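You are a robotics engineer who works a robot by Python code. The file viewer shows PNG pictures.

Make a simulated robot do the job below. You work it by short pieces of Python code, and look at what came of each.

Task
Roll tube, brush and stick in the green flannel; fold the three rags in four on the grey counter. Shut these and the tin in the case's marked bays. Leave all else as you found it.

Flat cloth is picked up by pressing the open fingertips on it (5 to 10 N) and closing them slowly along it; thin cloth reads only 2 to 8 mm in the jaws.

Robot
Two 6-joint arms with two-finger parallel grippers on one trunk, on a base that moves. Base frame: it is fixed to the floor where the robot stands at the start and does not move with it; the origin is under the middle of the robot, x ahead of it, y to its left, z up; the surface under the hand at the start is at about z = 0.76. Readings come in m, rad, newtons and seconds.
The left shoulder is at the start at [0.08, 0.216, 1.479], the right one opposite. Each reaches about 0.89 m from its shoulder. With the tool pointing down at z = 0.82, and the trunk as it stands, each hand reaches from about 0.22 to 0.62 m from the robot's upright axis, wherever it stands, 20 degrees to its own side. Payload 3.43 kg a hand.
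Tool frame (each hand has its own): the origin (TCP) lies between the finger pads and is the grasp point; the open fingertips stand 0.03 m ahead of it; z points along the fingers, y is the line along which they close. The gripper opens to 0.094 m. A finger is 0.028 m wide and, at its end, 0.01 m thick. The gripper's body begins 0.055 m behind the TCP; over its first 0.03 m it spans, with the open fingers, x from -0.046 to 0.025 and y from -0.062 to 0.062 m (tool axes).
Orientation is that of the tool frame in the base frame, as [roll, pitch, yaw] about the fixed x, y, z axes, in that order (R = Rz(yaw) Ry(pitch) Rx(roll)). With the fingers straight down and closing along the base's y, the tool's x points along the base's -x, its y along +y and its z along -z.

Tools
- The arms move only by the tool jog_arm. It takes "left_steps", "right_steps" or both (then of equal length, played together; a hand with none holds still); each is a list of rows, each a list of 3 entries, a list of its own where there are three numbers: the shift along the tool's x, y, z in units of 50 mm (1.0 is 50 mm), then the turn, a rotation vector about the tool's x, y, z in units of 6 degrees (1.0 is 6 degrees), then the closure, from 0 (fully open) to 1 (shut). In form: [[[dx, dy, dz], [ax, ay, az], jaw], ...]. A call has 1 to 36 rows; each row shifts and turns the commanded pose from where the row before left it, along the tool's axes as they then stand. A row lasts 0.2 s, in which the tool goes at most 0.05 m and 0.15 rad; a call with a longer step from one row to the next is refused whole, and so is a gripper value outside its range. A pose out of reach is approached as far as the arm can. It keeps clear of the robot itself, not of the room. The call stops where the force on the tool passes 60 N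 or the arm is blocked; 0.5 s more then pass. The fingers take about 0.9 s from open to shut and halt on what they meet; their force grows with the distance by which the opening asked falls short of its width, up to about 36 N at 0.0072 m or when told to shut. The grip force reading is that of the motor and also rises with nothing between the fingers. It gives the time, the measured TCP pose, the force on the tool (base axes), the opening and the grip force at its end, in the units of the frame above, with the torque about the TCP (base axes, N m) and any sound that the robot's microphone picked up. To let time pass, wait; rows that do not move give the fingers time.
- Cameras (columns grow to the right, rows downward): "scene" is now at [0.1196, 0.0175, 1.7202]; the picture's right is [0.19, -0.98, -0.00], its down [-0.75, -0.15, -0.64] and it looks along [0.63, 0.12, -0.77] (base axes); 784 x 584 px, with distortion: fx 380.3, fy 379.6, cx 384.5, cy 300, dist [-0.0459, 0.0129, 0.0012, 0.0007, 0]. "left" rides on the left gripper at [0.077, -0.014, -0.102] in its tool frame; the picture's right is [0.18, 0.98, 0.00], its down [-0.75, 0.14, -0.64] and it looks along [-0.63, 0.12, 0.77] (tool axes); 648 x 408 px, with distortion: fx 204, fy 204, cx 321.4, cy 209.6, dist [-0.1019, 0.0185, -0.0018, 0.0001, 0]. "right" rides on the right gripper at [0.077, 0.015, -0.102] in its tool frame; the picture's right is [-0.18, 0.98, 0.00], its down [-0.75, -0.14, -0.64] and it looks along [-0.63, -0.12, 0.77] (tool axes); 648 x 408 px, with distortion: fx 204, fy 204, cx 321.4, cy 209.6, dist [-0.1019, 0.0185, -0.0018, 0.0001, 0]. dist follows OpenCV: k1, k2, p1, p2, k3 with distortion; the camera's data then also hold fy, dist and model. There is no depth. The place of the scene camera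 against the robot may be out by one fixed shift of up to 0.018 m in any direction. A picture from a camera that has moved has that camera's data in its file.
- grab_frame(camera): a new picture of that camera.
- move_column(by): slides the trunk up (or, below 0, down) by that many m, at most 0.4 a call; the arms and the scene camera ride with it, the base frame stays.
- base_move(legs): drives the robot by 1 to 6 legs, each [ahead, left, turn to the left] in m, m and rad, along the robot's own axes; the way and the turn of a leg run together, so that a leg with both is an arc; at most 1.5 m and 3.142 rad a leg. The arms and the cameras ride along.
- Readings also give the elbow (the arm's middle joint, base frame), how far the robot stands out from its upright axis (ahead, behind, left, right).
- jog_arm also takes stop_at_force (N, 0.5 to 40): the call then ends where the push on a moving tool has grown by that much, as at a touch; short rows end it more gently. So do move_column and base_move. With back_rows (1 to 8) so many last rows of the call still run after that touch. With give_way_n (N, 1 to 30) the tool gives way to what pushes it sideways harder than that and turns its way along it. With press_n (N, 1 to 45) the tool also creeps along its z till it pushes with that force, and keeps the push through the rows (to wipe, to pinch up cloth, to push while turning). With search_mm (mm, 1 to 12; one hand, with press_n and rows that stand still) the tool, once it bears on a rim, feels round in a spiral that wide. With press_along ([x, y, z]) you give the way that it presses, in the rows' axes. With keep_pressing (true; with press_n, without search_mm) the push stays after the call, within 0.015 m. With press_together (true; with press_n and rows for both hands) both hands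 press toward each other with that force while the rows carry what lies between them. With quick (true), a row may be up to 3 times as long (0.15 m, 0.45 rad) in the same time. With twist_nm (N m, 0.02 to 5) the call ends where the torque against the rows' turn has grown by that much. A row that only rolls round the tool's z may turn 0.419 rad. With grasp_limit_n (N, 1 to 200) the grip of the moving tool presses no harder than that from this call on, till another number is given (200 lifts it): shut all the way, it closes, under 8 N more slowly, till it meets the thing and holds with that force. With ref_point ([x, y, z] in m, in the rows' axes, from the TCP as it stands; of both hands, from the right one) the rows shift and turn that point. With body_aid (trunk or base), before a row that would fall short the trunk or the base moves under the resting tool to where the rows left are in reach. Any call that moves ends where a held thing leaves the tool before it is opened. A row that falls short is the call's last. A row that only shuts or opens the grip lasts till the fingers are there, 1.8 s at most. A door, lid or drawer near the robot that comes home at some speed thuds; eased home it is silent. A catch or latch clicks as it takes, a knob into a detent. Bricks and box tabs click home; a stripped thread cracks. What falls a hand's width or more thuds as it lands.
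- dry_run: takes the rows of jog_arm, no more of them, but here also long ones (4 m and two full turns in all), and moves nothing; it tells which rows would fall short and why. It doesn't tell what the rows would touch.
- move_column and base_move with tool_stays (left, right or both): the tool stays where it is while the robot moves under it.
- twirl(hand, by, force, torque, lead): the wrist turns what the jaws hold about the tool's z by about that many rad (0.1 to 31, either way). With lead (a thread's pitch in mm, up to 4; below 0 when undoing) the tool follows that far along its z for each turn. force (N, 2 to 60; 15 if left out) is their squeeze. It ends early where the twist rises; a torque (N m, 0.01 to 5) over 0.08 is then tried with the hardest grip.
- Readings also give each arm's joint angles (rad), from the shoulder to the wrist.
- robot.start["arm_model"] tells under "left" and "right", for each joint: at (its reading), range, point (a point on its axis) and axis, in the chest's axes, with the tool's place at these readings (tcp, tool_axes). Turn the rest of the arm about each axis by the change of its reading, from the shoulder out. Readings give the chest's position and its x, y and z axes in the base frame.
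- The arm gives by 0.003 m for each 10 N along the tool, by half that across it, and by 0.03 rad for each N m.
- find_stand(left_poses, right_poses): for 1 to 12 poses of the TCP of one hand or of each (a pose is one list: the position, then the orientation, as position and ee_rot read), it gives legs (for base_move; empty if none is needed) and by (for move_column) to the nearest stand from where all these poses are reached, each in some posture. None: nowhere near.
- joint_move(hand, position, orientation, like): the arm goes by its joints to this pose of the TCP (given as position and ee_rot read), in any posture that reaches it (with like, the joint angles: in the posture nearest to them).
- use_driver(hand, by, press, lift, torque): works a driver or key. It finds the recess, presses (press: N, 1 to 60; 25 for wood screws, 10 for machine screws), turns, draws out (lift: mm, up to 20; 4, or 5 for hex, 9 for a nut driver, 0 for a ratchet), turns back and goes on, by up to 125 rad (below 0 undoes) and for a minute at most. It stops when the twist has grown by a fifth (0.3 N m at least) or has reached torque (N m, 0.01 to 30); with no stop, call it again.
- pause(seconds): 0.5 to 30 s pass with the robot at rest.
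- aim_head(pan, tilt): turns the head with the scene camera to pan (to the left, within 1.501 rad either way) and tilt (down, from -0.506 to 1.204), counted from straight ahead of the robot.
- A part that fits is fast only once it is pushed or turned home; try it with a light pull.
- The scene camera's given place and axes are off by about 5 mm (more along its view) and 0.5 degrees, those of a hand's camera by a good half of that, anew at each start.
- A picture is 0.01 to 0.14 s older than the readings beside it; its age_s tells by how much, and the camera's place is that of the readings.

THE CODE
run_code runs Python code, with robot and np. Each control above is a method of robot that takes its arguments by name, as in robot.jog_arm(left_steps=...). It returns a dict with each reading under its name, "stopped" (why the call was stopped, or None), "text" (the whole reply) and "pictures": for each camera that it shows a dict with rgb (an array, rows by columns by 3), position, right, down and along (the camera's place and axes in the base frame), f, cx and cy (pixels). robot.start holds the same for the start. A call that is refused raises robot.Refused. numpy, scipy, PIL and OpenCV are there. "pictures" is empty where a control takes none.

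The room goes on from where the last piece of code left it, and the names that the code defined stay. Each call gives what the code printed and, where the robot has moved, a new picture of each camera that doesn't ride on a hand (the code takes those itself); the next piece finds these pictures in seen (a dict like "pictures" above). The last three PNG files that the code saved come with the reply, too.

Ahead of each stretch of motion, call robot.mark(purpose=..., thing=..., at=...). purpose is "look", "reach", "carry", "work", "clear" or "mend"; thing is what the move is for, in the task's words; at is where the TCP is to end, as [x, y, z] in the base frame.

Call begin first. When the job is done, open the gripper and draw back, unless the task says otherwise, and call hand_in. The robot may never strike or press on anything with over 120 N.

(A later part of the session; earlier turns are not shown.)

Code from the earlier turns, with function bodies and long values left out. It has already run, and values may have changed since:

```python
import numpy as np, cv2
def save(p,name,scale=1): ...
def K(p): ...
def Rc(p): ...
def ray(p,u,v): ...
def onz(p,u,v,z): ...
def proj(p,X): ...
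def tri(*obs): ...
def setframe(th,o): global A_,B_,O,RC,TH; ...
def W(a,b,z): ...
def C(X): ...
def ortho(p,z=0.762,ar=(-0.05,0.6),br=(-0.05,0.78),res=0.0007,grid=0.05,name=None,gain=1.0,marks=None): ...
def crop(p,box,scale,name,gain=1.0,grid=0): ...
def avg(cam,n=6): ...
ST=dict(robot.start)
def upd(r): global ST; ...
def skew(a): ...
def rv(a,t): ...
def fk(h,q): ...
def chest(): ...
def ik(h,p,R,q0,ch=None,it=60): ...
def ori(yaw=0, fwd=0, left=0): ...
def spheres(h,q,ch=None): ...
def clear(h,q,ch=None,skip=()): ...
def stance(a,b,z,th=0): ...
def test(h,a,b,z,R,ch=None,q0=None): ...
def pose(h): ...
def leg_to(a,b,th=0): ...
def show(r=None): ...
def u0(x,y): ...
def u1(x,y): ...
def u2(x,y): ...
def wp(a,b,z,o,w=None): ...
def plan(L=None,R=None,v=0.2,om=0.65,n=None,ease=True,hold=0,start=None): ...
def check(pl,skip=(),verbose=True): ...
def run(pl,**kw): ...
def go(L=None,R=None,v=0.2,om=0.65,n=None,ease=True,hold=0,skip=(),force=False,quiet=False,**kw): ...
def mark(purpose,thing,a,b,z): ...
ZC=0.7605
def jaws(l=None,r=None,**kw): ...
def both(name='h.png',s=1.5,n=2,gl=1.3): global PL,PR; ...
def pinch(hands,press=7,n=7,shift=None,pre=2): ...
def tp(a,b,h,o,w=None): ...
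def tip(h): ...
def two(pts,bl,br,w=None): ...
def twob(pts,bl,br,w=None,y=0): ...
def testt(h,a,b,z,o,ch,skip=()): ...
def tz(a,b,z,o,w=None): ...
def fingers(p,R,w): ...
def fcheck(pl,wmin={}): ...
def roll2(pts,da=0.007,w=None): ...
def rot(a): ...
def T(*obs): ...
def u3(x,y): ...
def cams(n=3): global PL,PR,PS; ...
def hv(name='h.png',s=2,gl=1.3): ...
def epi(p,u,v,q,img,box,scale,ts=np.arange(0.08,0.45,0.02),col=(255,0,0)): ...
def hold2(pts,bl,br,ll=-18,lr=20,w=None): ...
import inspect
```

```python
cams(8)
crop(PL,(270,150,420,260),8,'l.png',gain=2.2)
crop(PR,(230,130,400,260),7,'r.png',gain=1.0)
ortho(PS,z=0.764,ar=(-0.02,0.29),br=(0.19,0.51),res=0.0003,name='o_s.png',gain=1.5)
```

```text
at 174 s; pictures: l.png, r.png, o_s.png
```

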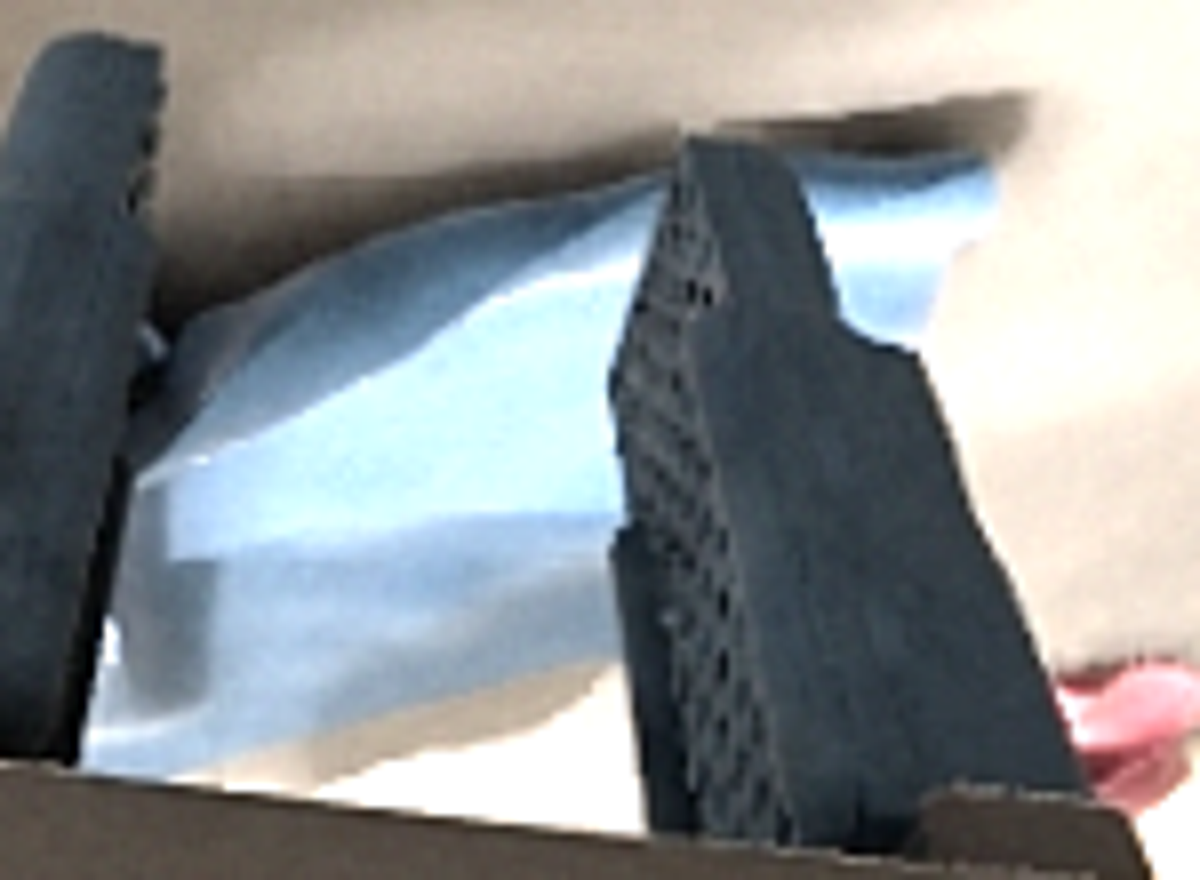

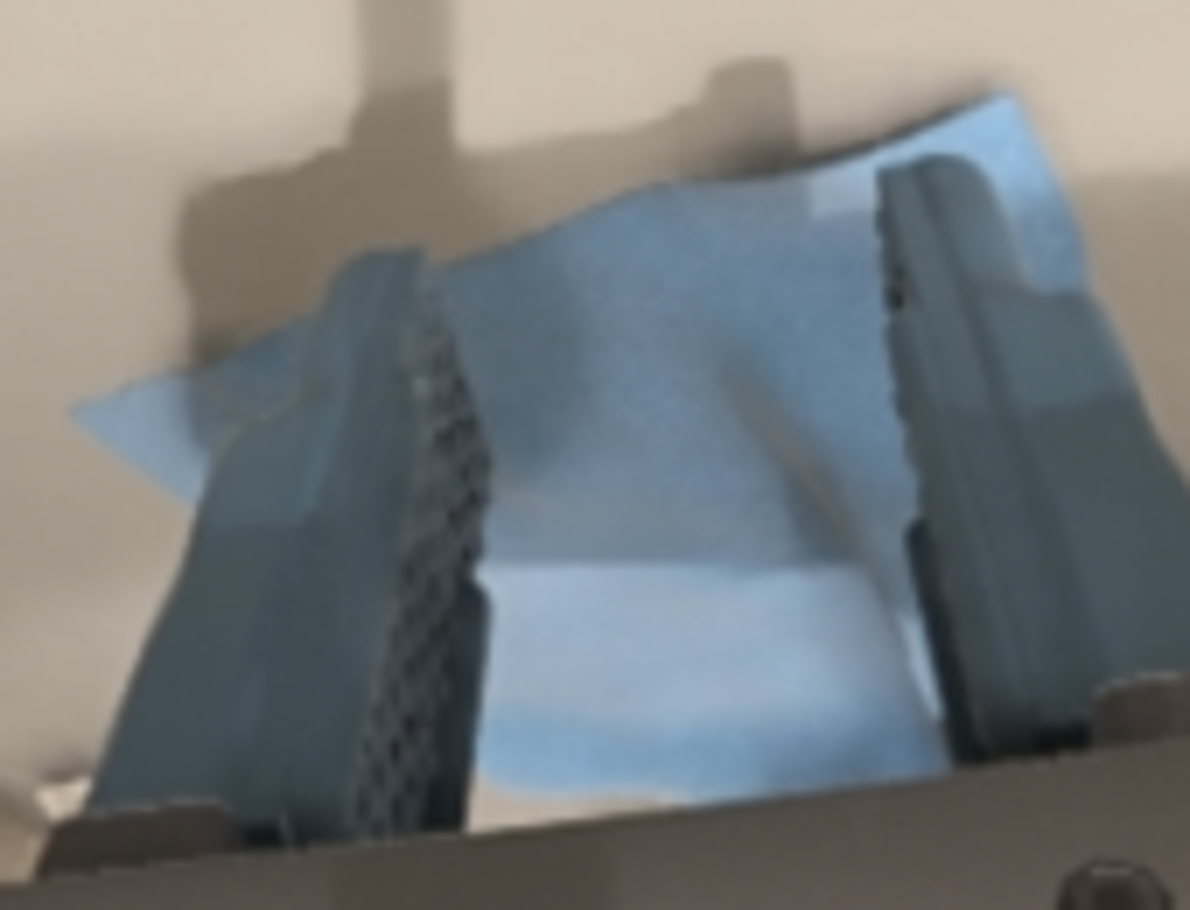

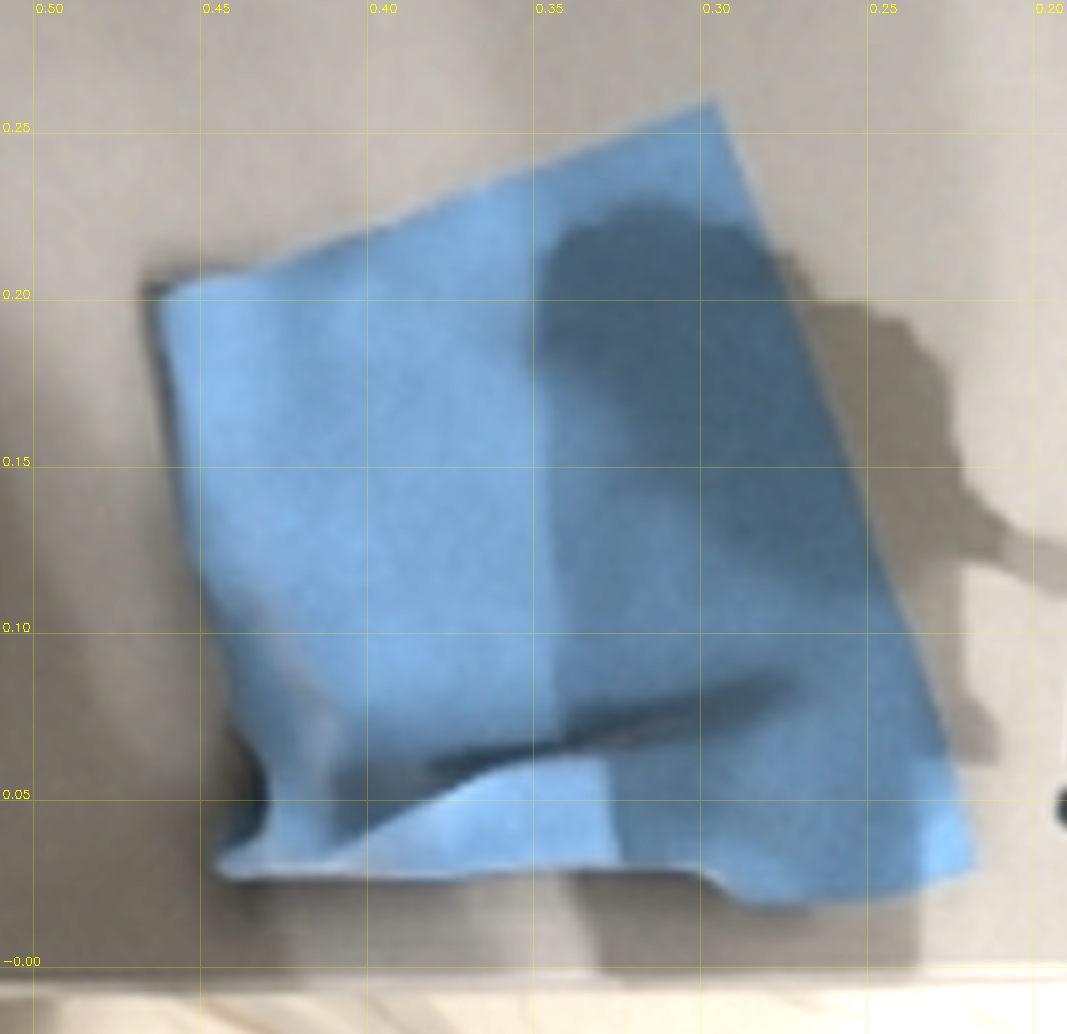

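```python
FR=np.array([0.26,0.296]); U=np.array([-0.32,0.947]); V=np.array([-0.947,-0.32])
def rp(u,v): return FR+u*U+v*V
for v in (0.035,0.045,0.055):
    p=rp(0.024,v); q=rp(0.024,0.243-v)
    print('v',v,p.round(3),q.round(3))
    for yl in (-161.3,18.7):
        pl=plan(L=[tp(0.10,0.42,0.07,(-90+(yl+90)*0.5,8,-7),0.045),tp(p[0],p[1],0.03,(yl,0,0),0.045),tp(p[0],p[1],0.003,(yl,0,0),0.045)],
            R=[tp(0.06,0.22,0.06,(55,8,7),0.045),tp(q[0],q[1],0.03,(18.7,0,0),0.045),tp(q[0],q[1],0.003,(18.7,0,0),0.045)])
        print(' yl',yl,check(pl))
print(ST['left_joint angles'],ST['right_joint angles'])
for h in ('left','right'):
    print([j['range'] for j in robot.start['arm_model'][h]['joints']] if 'joints' in robot.start['arm_model'][h] else robot.start['arm_model'][h].keys())
```

```text
v 0.035 [0.219 0.308] [0.055 0.252]
left rows 12 ikerr 0.0216@12 clear (0.008, 'fore-shelf', 10) dq 0.39 qend [-0.45  0.67  0.33  0.   -1.   -2.37]
right rows 12 ikerr 0.0000@2 clear (0.087, 'body-counter', 12) dq 0.17 qend [-0.46  0.01  1.31 -0.   -1.32  0.14]
arm-arm (0.051, 'fore', 'fore', 11)
 yl -161.3 False
left rows 17 ikerr 0.0199@17 clear (0.005, 'fore-shelf', 15) dq 0.31 qend [-0.45  0.63  0.41  0.   -1.03  0.77]
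right rows 17 ikerr 0.0000@17 clear (0.087, 'body-counter', 17) dq 0.12 qend [-0.46  0.01  1.31 -0.   -1.32  0.14]
arm-arm (0.013, 'cam', 'body', 17)
 yl 18.7 False
v 0.045 [0.21  0.304] [0.065 0.255]
left rows 12 ikerr 0.0180@12 clear (0.008, 'fore-shelf', 11) dq 0.44 qend [-0.46  0.75  0.15  0.   -0.89 -2.35]
right rows 12 ikerr 0.0000@2 clear (0.087, 'body-counter', 12) dq 0.17 qend [-0.46  0.04  1.28 -0.   -1.32  0.13]
arm-arm (0.034, 'fore', 'fore', 10)
 yl -161.3 False
left rows 17 ikerr 0.0177@17 clear (0.008, 'fore-shelf', 16) dq 0.40 qend [-0.46  0.75  0.14  0.   -0.89  0.79]
right rows 17 ikerr 0.0000@17 clear (0.087, 'body-counter', 17) dq 0.12 qend [-0.46  0.04  1.28 -0.   -1.32  0.13]
arm-arm (-0.003, 'cam', 'body', 17)
 yl 18.7 False
v 0.055 [0.2   0.301] [0.074 0.259]
left rows 12 ikerr 0.0112@12 clear (0.018, 'fore-shelf', 10) dq 0.31 qend [-0.48  0.64  0.36  0.   -1.   -2.34]
right rows 12 ikerr 0.0000@2 clear (0.087, 'body-counter', 12) dq 0.17 qend [-0.45  0.07  1.25 -0.   -1.31  0.13]
arm-arm (0.018, 'fore', 'fore', 10)
 yl -161.3 False
left rows 17 ikerr 0.0116@17 clear (0.019, 'fore-shelf', 15) dq 0.28 qend [-0.48  0.65  0.34  0.   -0.99  0.8 ]
right rows 17 ikerr 0.0000@17 clear (0.087, 'body-counter', 17) dq 0.12 qend [-0.45  0.07  1.25 -0.   -1.31  0.13]
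arm-arm (-0.019, 'cam', 'body', 14)
 yl 18.7 False
[0.173, -0.307, 0.0, 1.789, 0.302, -1.215, -1.773] [-0.148, -0.307, 0.0, 1.791, 0.199, -1.141, -1.429]
dict_keys(['at', 'range', 'point', 'axis', 'slides', 'tcp', 'tool_axes'])
dict_keys(['at', 'range', 'point', 'axis', 'slides', 'tcp', 'tool_axes'])
at 174 s; pictures: none, as the robot has not moved
```

```python
import copy, contextlib
@contextlib.contextmanager
def trunk_at(z, ride=False):
    old=copy.copy(ST)
    d=z-ST['chest position'][2]
    ST['chest position']=list(np.array(ST['chest position'])+[0,0,d])
    if ride:
        for h in ('left','right'): ST[h+'_position']=list(np.array(ST[h+'_position'])+[0,0,d])
    try: yield
    finally:
        ST.clear(); ST.update(old)
def hem(c,ang,sep,h,tilt=0,w=None):
    # both tips on a line through c=(a,b); ang=0: line along b, left hand at +b; ang<0 turns clockwise
    t=np.radians(ang); d=np.array([-np.sin(t),np.cos(t)])
    l=np.array(c)+d*sep/2; r=np.array(c)-d*sep/2
    return tp(l[0],l[1],h,(-90+ang,tilt,0),w), tp(r[0],r[1],h,(90+ang,tilt,0),w)
def hems(rows,w=None):
    x=[hem(*r,w=w) for r in rows]
    return dict(L=[i[0] for i in x],R=[i[1] for i in x])
c0=rp(0.024,0.1215); sep=0.243-0.066
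print(c0, C(hem(c0,-71.3,sep,0.003)[0][0]) if False else '')
for z in (1.44,1.42,1.40):
    with trunk_at(z):
        print('trunk',z)
        H=hems([(c0,-71.3,sep,0.03),(c0,-71.3,sep,0.003),(c0,-71.3,sep,0.02),((0.10,0.30),-55,sep,0.10),((0.07,0.32),-25,sep,0.2,8),((0.09,0.33),0,sep,0.25,22),((0.17,0.33),0,sep,0.24,30)],w=0.045)
        pl=plan(L=[tp(0.12,0.42,0.06,(-125,8,-7),0.045)]+H['L'],R=[tp(0.06,0.22,0.06,(55,8,7),0.045)]+H['R'])
        print(check(pl))
```

```text
[0.1372595 0.279848 ] 
trunk 1.44
left rows 25 ikerr 0.0001@14 clear (-0.019, 'fore-shelf', 14) dq 0.35 qend [-0.36 -0.02  2.12 -0.18 -1.6  -1.26]
right rows 25 ikerr 0.0000@13 clear (0.02, 'body-shelf', 25) dq 0.17 qend [-0.44  0.    2.09 -0.21 -1.61 -1.19]
arm-arm (0.042, 'fore', 'fore', 12)
False
trunk 1.42
left rows 25 ikerr 0.0001@14 clear (-0.019, 'fore-shelf', 14) dq 0.30 qend [-0.36  0.    2.16 -0.18 -1.66 -1.27]
right rows 25 ikerr 0.0007@19 clear (0.02, 'body-shelf', 25) dq 0.18 qend [-0.44  0.03  2.13 -0.21 -1.67 -1.21]
arm-arm (0.038, 'fore', 'fore', 12)
False
trunk 1.4
left rows 25 ikerr 0.0133@19 clear (-0.019, 'fore-shelf', 14) dq 0.27 qend [-0.36  0.03  2.2  -0.18 -1.73 -1.28]
right rows 25 ikerr 0.0244@19 clear (0.02, 'body-shelf', 25) dq 0.25 qend [-0.44  0.05  2.17 -0.22 -1.74 -1.22]
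arm-arm (0.036, 'fore', 'fore', 12)
False
at 174 s; pictures: none, as the robot has not moved
```

```python
for z in (1.45,1.43,1.41):
  for v in (0.033,0.043,0.053):
    with trunk_at(z):
        p=rp(0.024,v)
        pl=plan(L=[tp(0.12,0.42,0.05,(-125,8,-7),0.045),tp(p[0]-0.01,p[1]+0.01,0.018,(-161.3,0,0),0.045),tp(p[0],p[1],0.003,(-161.3,0,0),0.045)])
        print('trunk',z,'v',v,end=' '); check(pl)
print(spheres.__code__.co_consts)
```

```text
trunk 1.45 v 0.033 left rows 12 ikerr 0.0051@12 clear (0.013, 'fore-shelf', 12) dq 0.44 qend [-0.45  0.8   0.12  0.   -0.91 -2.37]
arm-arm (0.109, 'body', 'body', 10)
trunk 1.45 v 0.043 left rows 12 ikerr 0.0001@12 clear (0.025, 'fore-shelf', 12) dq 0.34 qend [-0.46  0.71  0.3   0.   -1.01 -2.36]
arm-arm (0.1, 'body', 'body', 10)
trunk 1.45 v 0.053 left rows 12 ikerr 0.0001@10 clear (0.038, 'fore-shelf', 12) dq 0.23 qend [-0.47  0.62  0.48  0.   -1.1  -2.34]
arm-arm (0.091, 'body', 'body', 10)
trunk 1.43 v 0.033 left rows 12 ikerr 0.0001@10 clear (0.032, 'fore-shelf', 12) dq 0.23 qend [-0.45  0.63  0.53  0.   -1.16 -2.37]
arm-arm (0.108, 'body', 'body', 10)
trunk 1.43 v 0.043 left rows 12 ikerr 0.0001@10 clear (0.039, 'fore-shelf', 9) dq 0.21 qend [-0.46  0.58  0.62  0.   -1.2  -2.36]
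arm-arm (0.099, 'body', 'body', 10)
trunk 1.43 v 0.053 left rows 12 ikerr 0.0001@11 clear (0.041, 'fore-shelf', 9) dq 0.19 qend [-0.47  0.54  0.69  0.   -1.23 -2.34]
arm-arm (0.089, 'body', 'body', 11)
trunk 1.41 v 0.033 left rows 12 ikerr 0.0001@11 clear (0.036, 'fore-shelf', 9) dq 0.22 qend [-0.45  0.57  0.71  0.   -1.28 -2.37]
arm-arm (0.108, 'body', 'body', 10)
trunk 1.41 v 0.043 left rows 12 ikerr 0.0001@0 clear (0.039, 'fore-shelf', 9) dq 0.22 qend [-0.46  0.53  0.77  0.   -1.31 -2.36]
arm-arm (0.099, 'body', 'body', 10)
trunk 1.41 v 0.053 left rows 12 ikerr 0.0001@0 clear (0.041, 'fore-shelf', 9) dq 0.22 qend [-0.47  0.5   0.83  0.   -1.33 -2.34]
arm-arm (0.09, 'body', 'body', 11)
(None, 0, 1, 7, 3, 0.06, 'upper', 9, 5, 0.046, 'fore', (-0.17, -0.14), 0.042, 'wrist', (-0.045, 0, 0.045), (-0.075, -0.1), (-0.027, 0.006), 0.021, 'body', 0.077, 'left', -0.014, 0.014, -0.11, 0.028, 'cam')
at 174 s; pictures: none, as the robot has not moved
```

```python
pL=rp(0.021,0.033); pR=rp(0.021,0.21); print(pL,pR)
mark('reach','blue rag',pL[0],pL[1],ZC+0.045)
r=robot.move_column(by=1.43-ST['chest position'][2],tool_stays='both'); upd(r); print(r['stopped'],ST['chest position'],tip('left'),tip('right'))
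go(L=[tp(0.13,0.42,0.06,(-125,8,-7),0.043),tp(pL[0]-0.025,pL[1]+0.015,0.028,(-158,1,0),0.042),tp(pL[0],pL[1],0.012,(-161.3,0,0),0.042)],
   R=[tp(0.055,0.21,0.06,(55,9,7),0.043),tp(pR[0],pR[1]-0.004,0.035,(22,1,1),0.042),tp(pR[0],pR[1],0.02,(18.7,0,0),0.042)])
print(tip('left'),tip('right'))
cams(3); hv()
```

```text
[0.222029 0.305327] [0.05441  0.248687]
None [0.253, 0.2412, 1.4305] [0.0605 0.5197 0.075 ] [0.061  0.1903 0.0755]
left rows 12 ikerr 0.0001@10 clear (0.027, 'fore-shelf', 12) dq 0.24 qend [-0.45  0.61  0.59 -0.   -1.21 -2.37]
right rows 12 ikerr 0.0000@8 clear (0.104, 'body-counter', 12) dq 0.16 qend [-0.45 -0.05  1.57 -0.   -1.53  0.13]
arm-arm (0.041, 'fore', 'fore', 11)
t=178.6 stopped=None
 left C=[0.2219 0.3051 0.8019] w=0.0410 gf=0.2 F=[0.2 1.  0.3]
 right C=[0.054  0.2486 0.8109] w=0.0436 gf=0.0 F=[-0.7  1.4 -3.8]
 chest [-0.327  0.316  1.431]
 left joints allow a turn about the tool's z of: [0.524, -5.236]
 right joints allow a turn about the tool's z of: [2.793, -3.142]
[0.2218 0.3051 0.0114] [0.054  0.2484 0.0204]
at 179 s; pictures: scene, h.png
```

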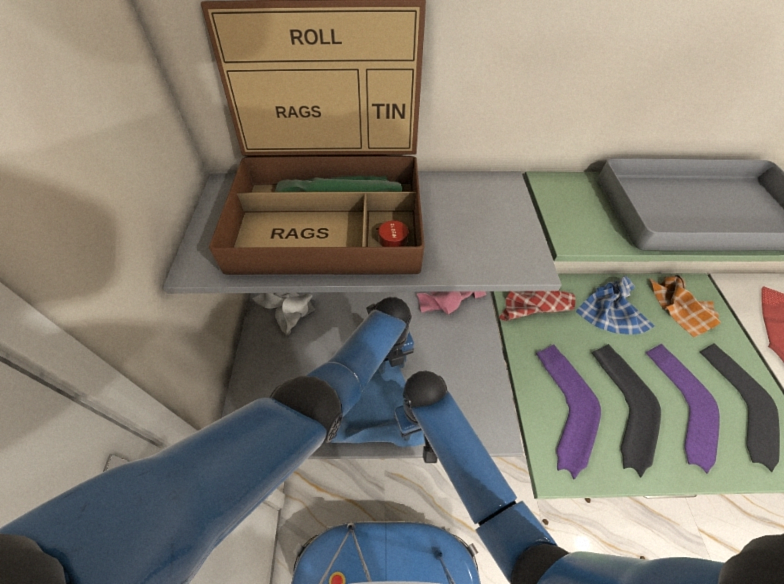

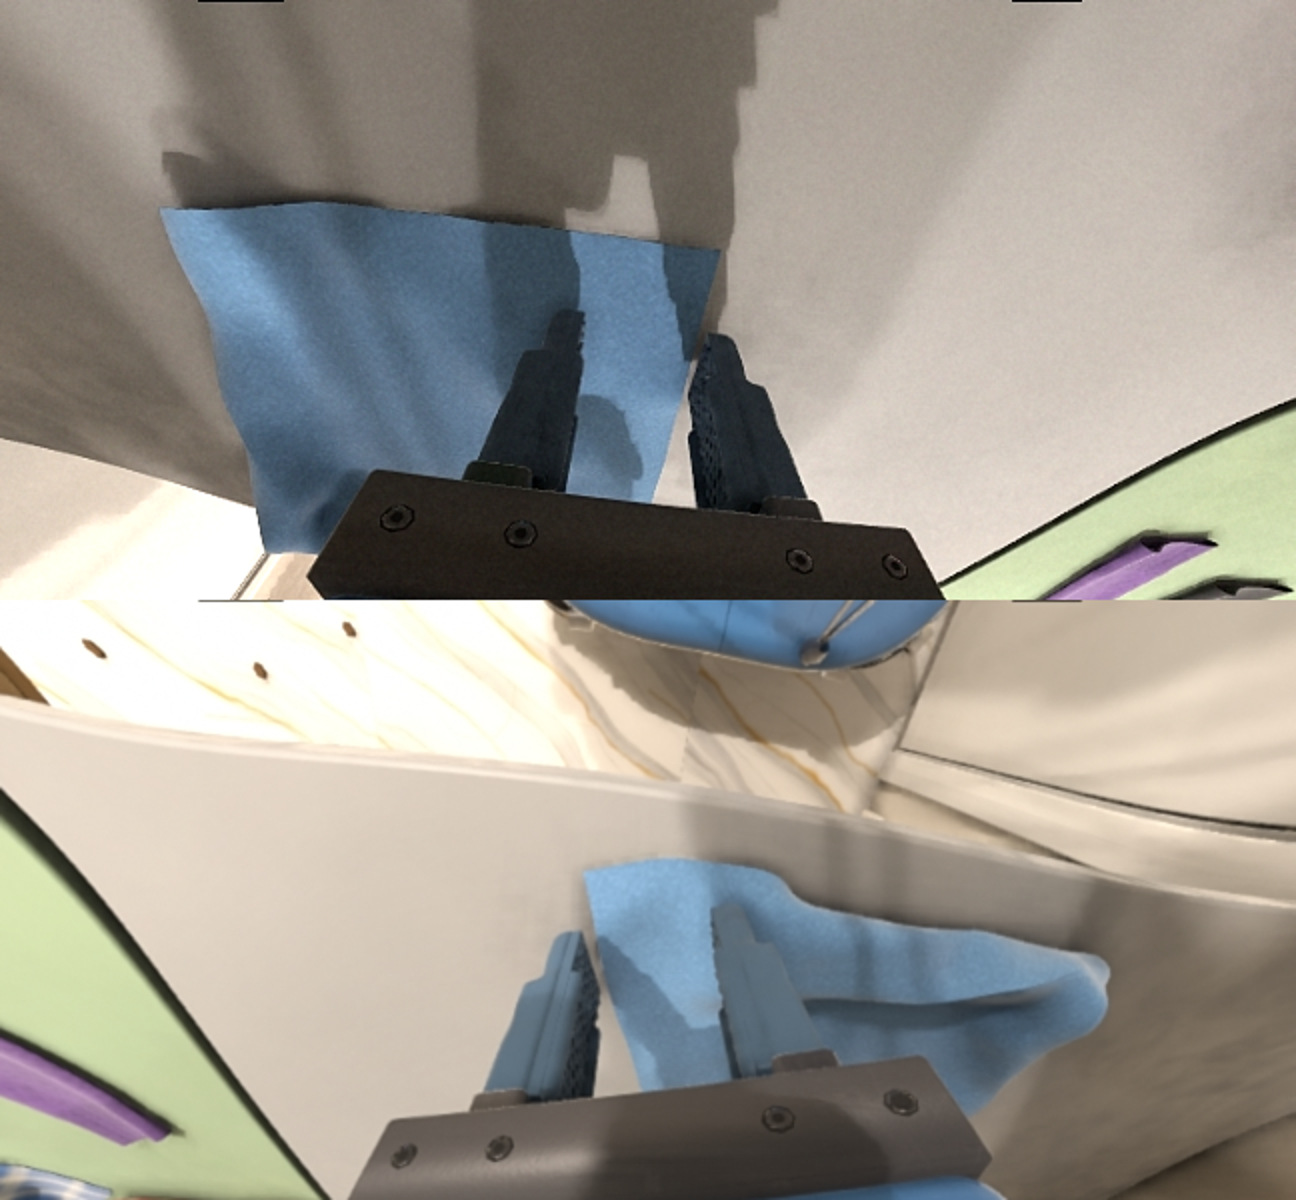

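```python
cams(6)
crop(PL,(65,65,225,205),7,'l.png',gain=1.6,grid=20)
crop(PR,(400,130,570,280),6,'r.png',gain=1.2,grid=20)
ortho(PL,z=0.762,ar=(-0.02,0.30),br=(0.19,0.55),res=0.0004,name='o_l.png',gain=1.6)
```

```text
at 179 s; pictures: l.png, r.png, o_l.png
```

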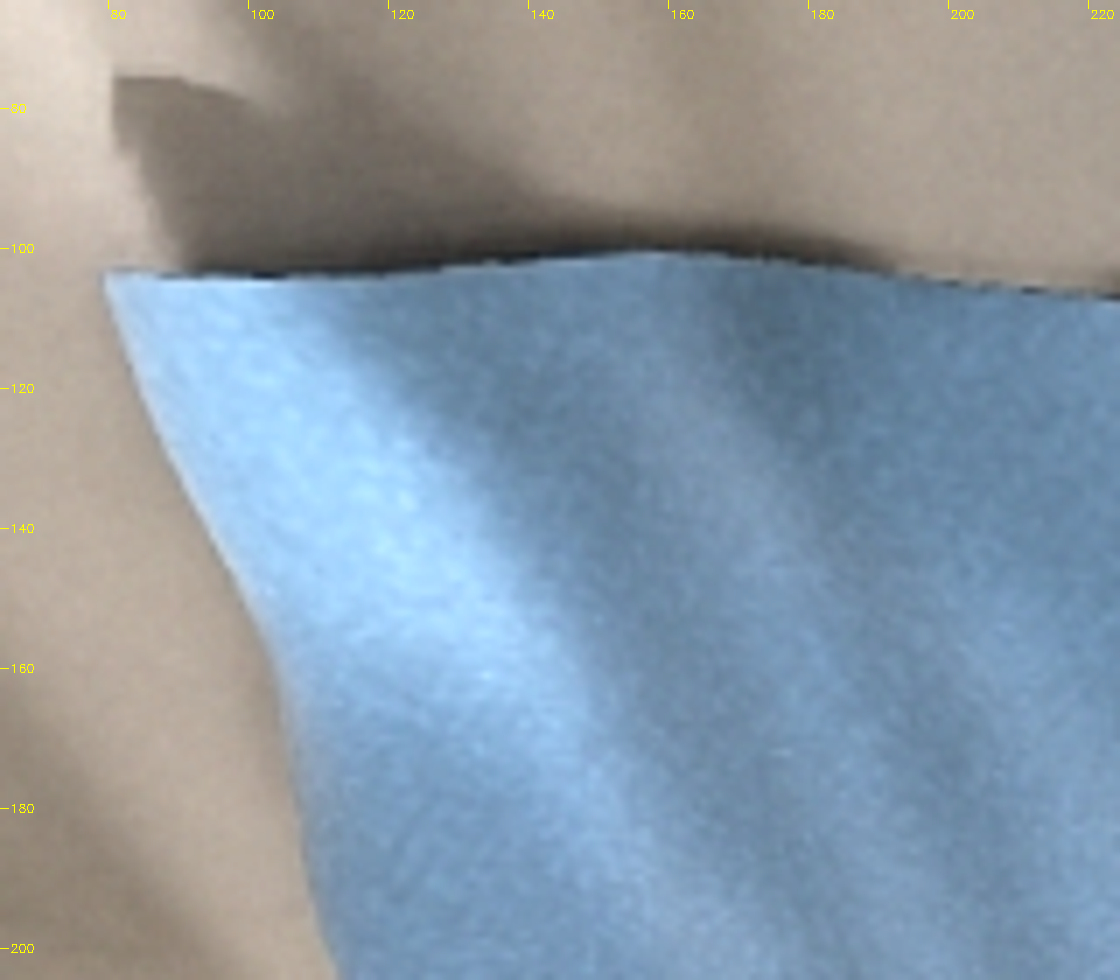

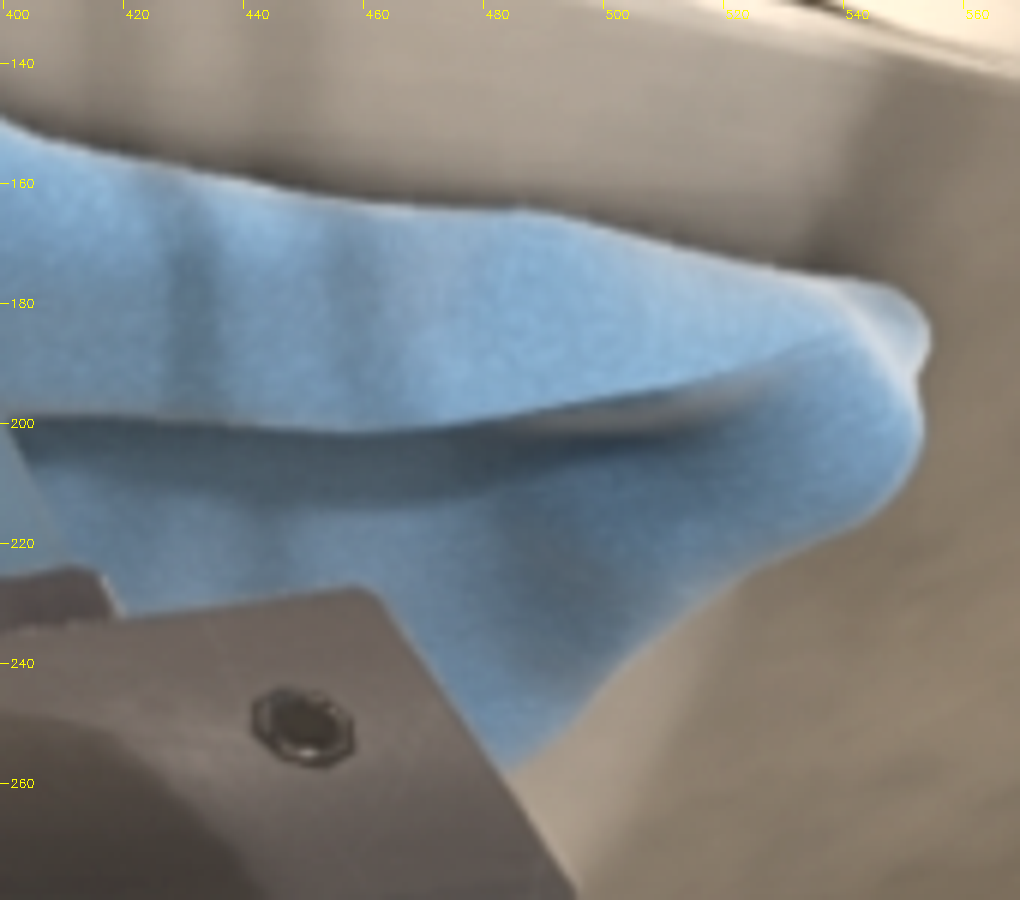

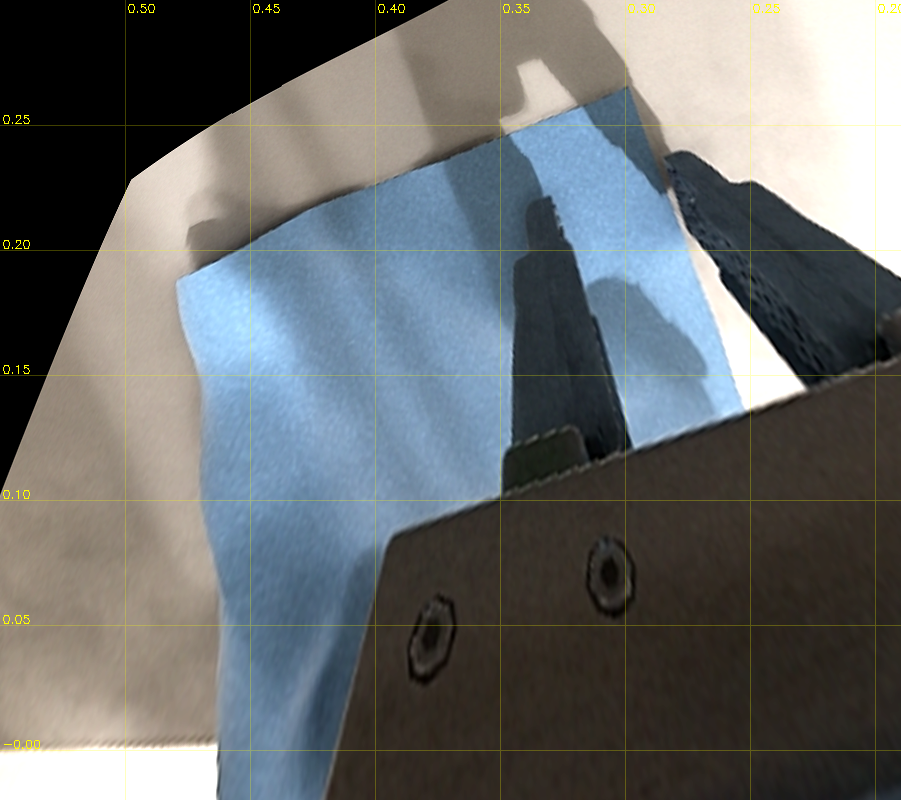

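```python
def pinch2(hands,press=7,n=4,pre=2,wend=0.013):
    kw={}
    for h in hands:
        w0=ST[h+'_gripper_width']; z=[0,0,0]
        j0=1-w0/0.094
        rows=[[z,z,j0]]*pre+[[z,z,1-(w0+(wend-w0)*(i+1)/n)/0.094] for i in range(n)]+[[z,z,1.0]]*2
        kw[h+'_steps']=rows
    r=robot.jog_arm(press_n=press,**kw); upd(r); show(r); return r
mark('reach','blue rag',pL[0],pL[1],ZC+0.032)
go(L=[tp(pL[0],pL[1],0.0025,(-161.3,0,0))],R=[tp(pR[0],pR[1],0.0025,(18.7,0,0))],v=0.06,skip=('counter',),quiet=True)
r=pinch2(('left','right'))
print(tip('left'),tip('right'))
cams(3); hv()
```

```text
t=188.1 stopped=None
 left C=[0.2217 0.3049 0.7917] w=0.0021 gf=7.4 F=[-1.7  1.1  7.1]
 right C=[0.0549 0.2492 0.7913] w=0.0023 gf=5.2 F=[ 0.1 -0.5  6.7]
 chest [-0.329  0.316  1.431]
 left joints allow a turn about the tool's z of: [0.524, -5.236]
 right joints allow a turn about the tool's z of: [2.793, -3.142]
[0.2218 0.3048 0.0012] [0.0551 0.2494 0.0008]
at 188 s; pictures: scene, h.png
```

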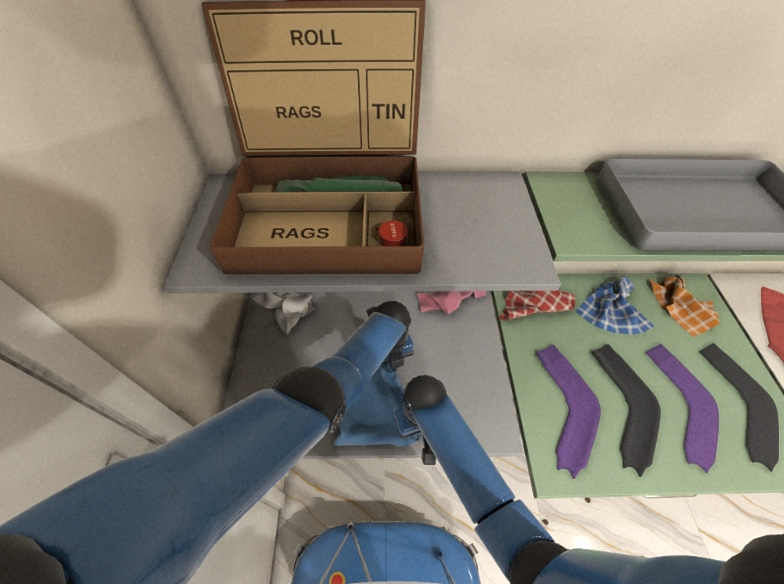

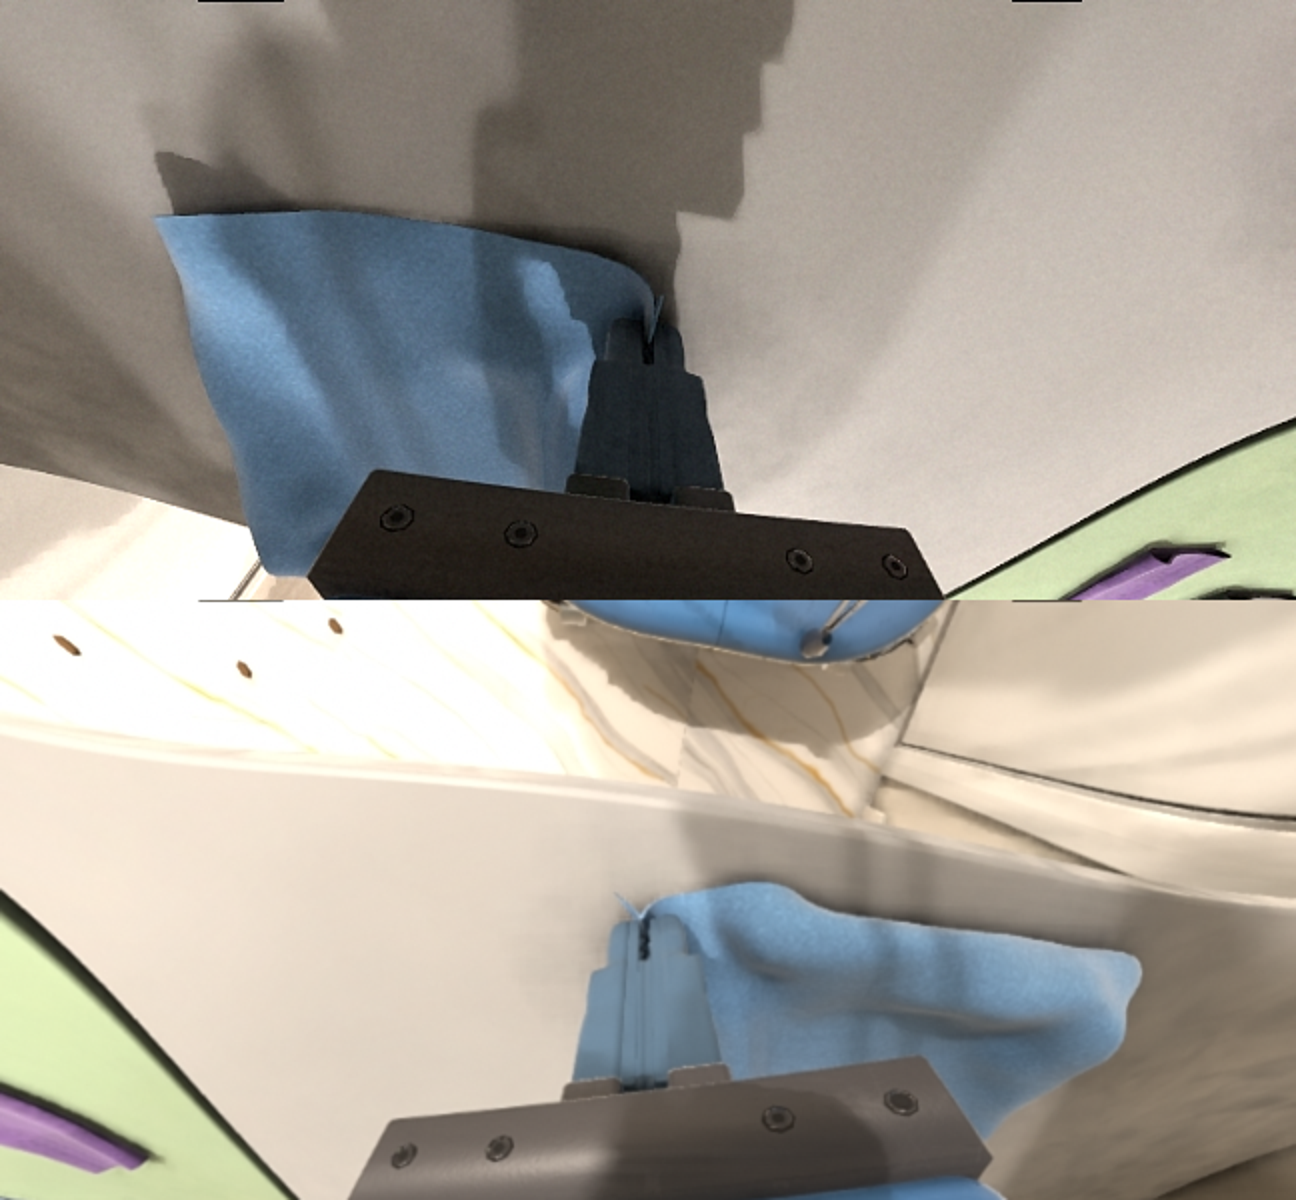

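```python
sep=0.1765
H=hems([((0.112,0.275),-69,sep,0.014),((0.078,0.285),-54,sep,0.075),((0.065,0.30),-28,sep,0.165,8),((0.085,0.32),-6,sep,0.222,17),((0.125,0.33),0,sep,0.228,22)],w=0.0)
mark('work','blue rag',0.114,0.33,ZC+0.256)
go(**H,v=0.16,om=0.6,skip=('counter',),hold=2)
print(tip('left'),tip('right'))
cams(3); hv()
```

```text
left rows 16 ikerr 0.0001@3 clear (0.014, 'fore-shelf', 4) dq 0.27 qend [-0.38 -0.05  2.18 -0.14 -1.78 -1.25]
right rows 16 ikerr 0.0000@12 clear (0.05, 'body-shelf', 14) dq 0.12 qend [-0.46 -0.02  2.15 -0.17 -1.78 -1.18]
arm-arm (0.047, 'fore', 'fore', 1)
t=189.4 stopped=stopped in row 4 (right hand): the held thing left the tool; the commanded pose is now the measured one
 left C=[0.1587 0.3294 0.8484] w=0.0017 gf=36.0 F=[0.3 0.7 0.5]
 right C=[0.0093 0.2351 0.8468] w=0.0000 gf=28.3 F=[-2.   0.6 -4. ]
 chest [-0.327  0.316  1.431]
 left joints allow a turn about the tool's z of: [0.873, -5.061]
 right joints allow a turn about the tool's z of: [2.967, -2.793]
 stopped in row 4 (right hand): the held thing left the tool; the commanded pose is now the measured one
[0.1586 0.3295 0.0579] [0.009  0.235  0.0563]
at 189 s; pictures: scene, h.png
```

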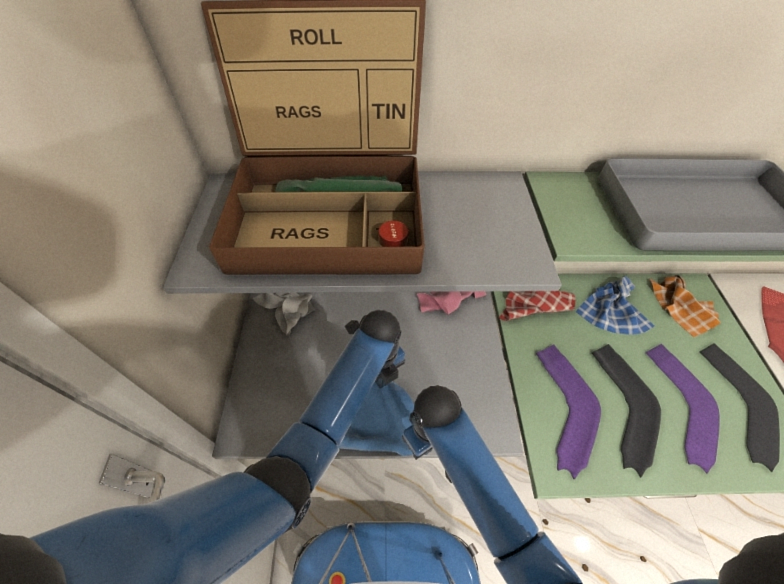

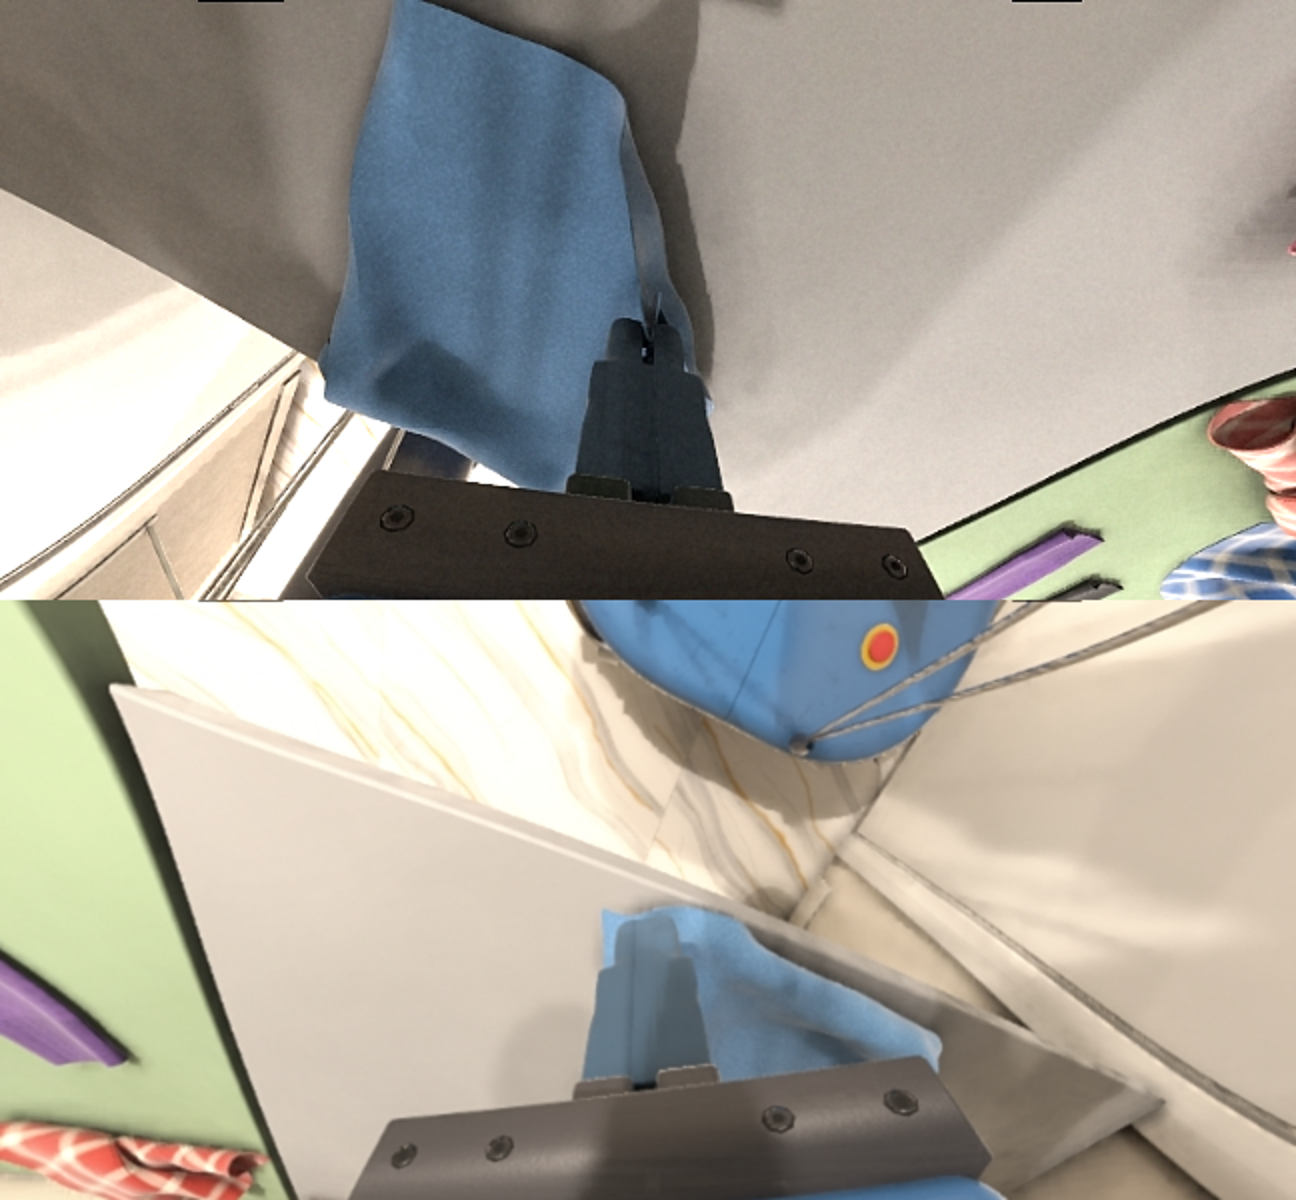

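```python
cams(6)
crop(PR,(270,120,490,250),5,'r.png',gain=1.1,grid=20)
crop(PL,(140,0,400,270),4,'l.png',gain=1.6,grid=20)
ortho(PS,z=0.764,ar=(-0.04,0.29),br=(0.17,0.53),res=0.00035,name='o_s.png',gain=1.5)
```

```text
at 189 s; pictures: r.png, l.png, o_s.png
```

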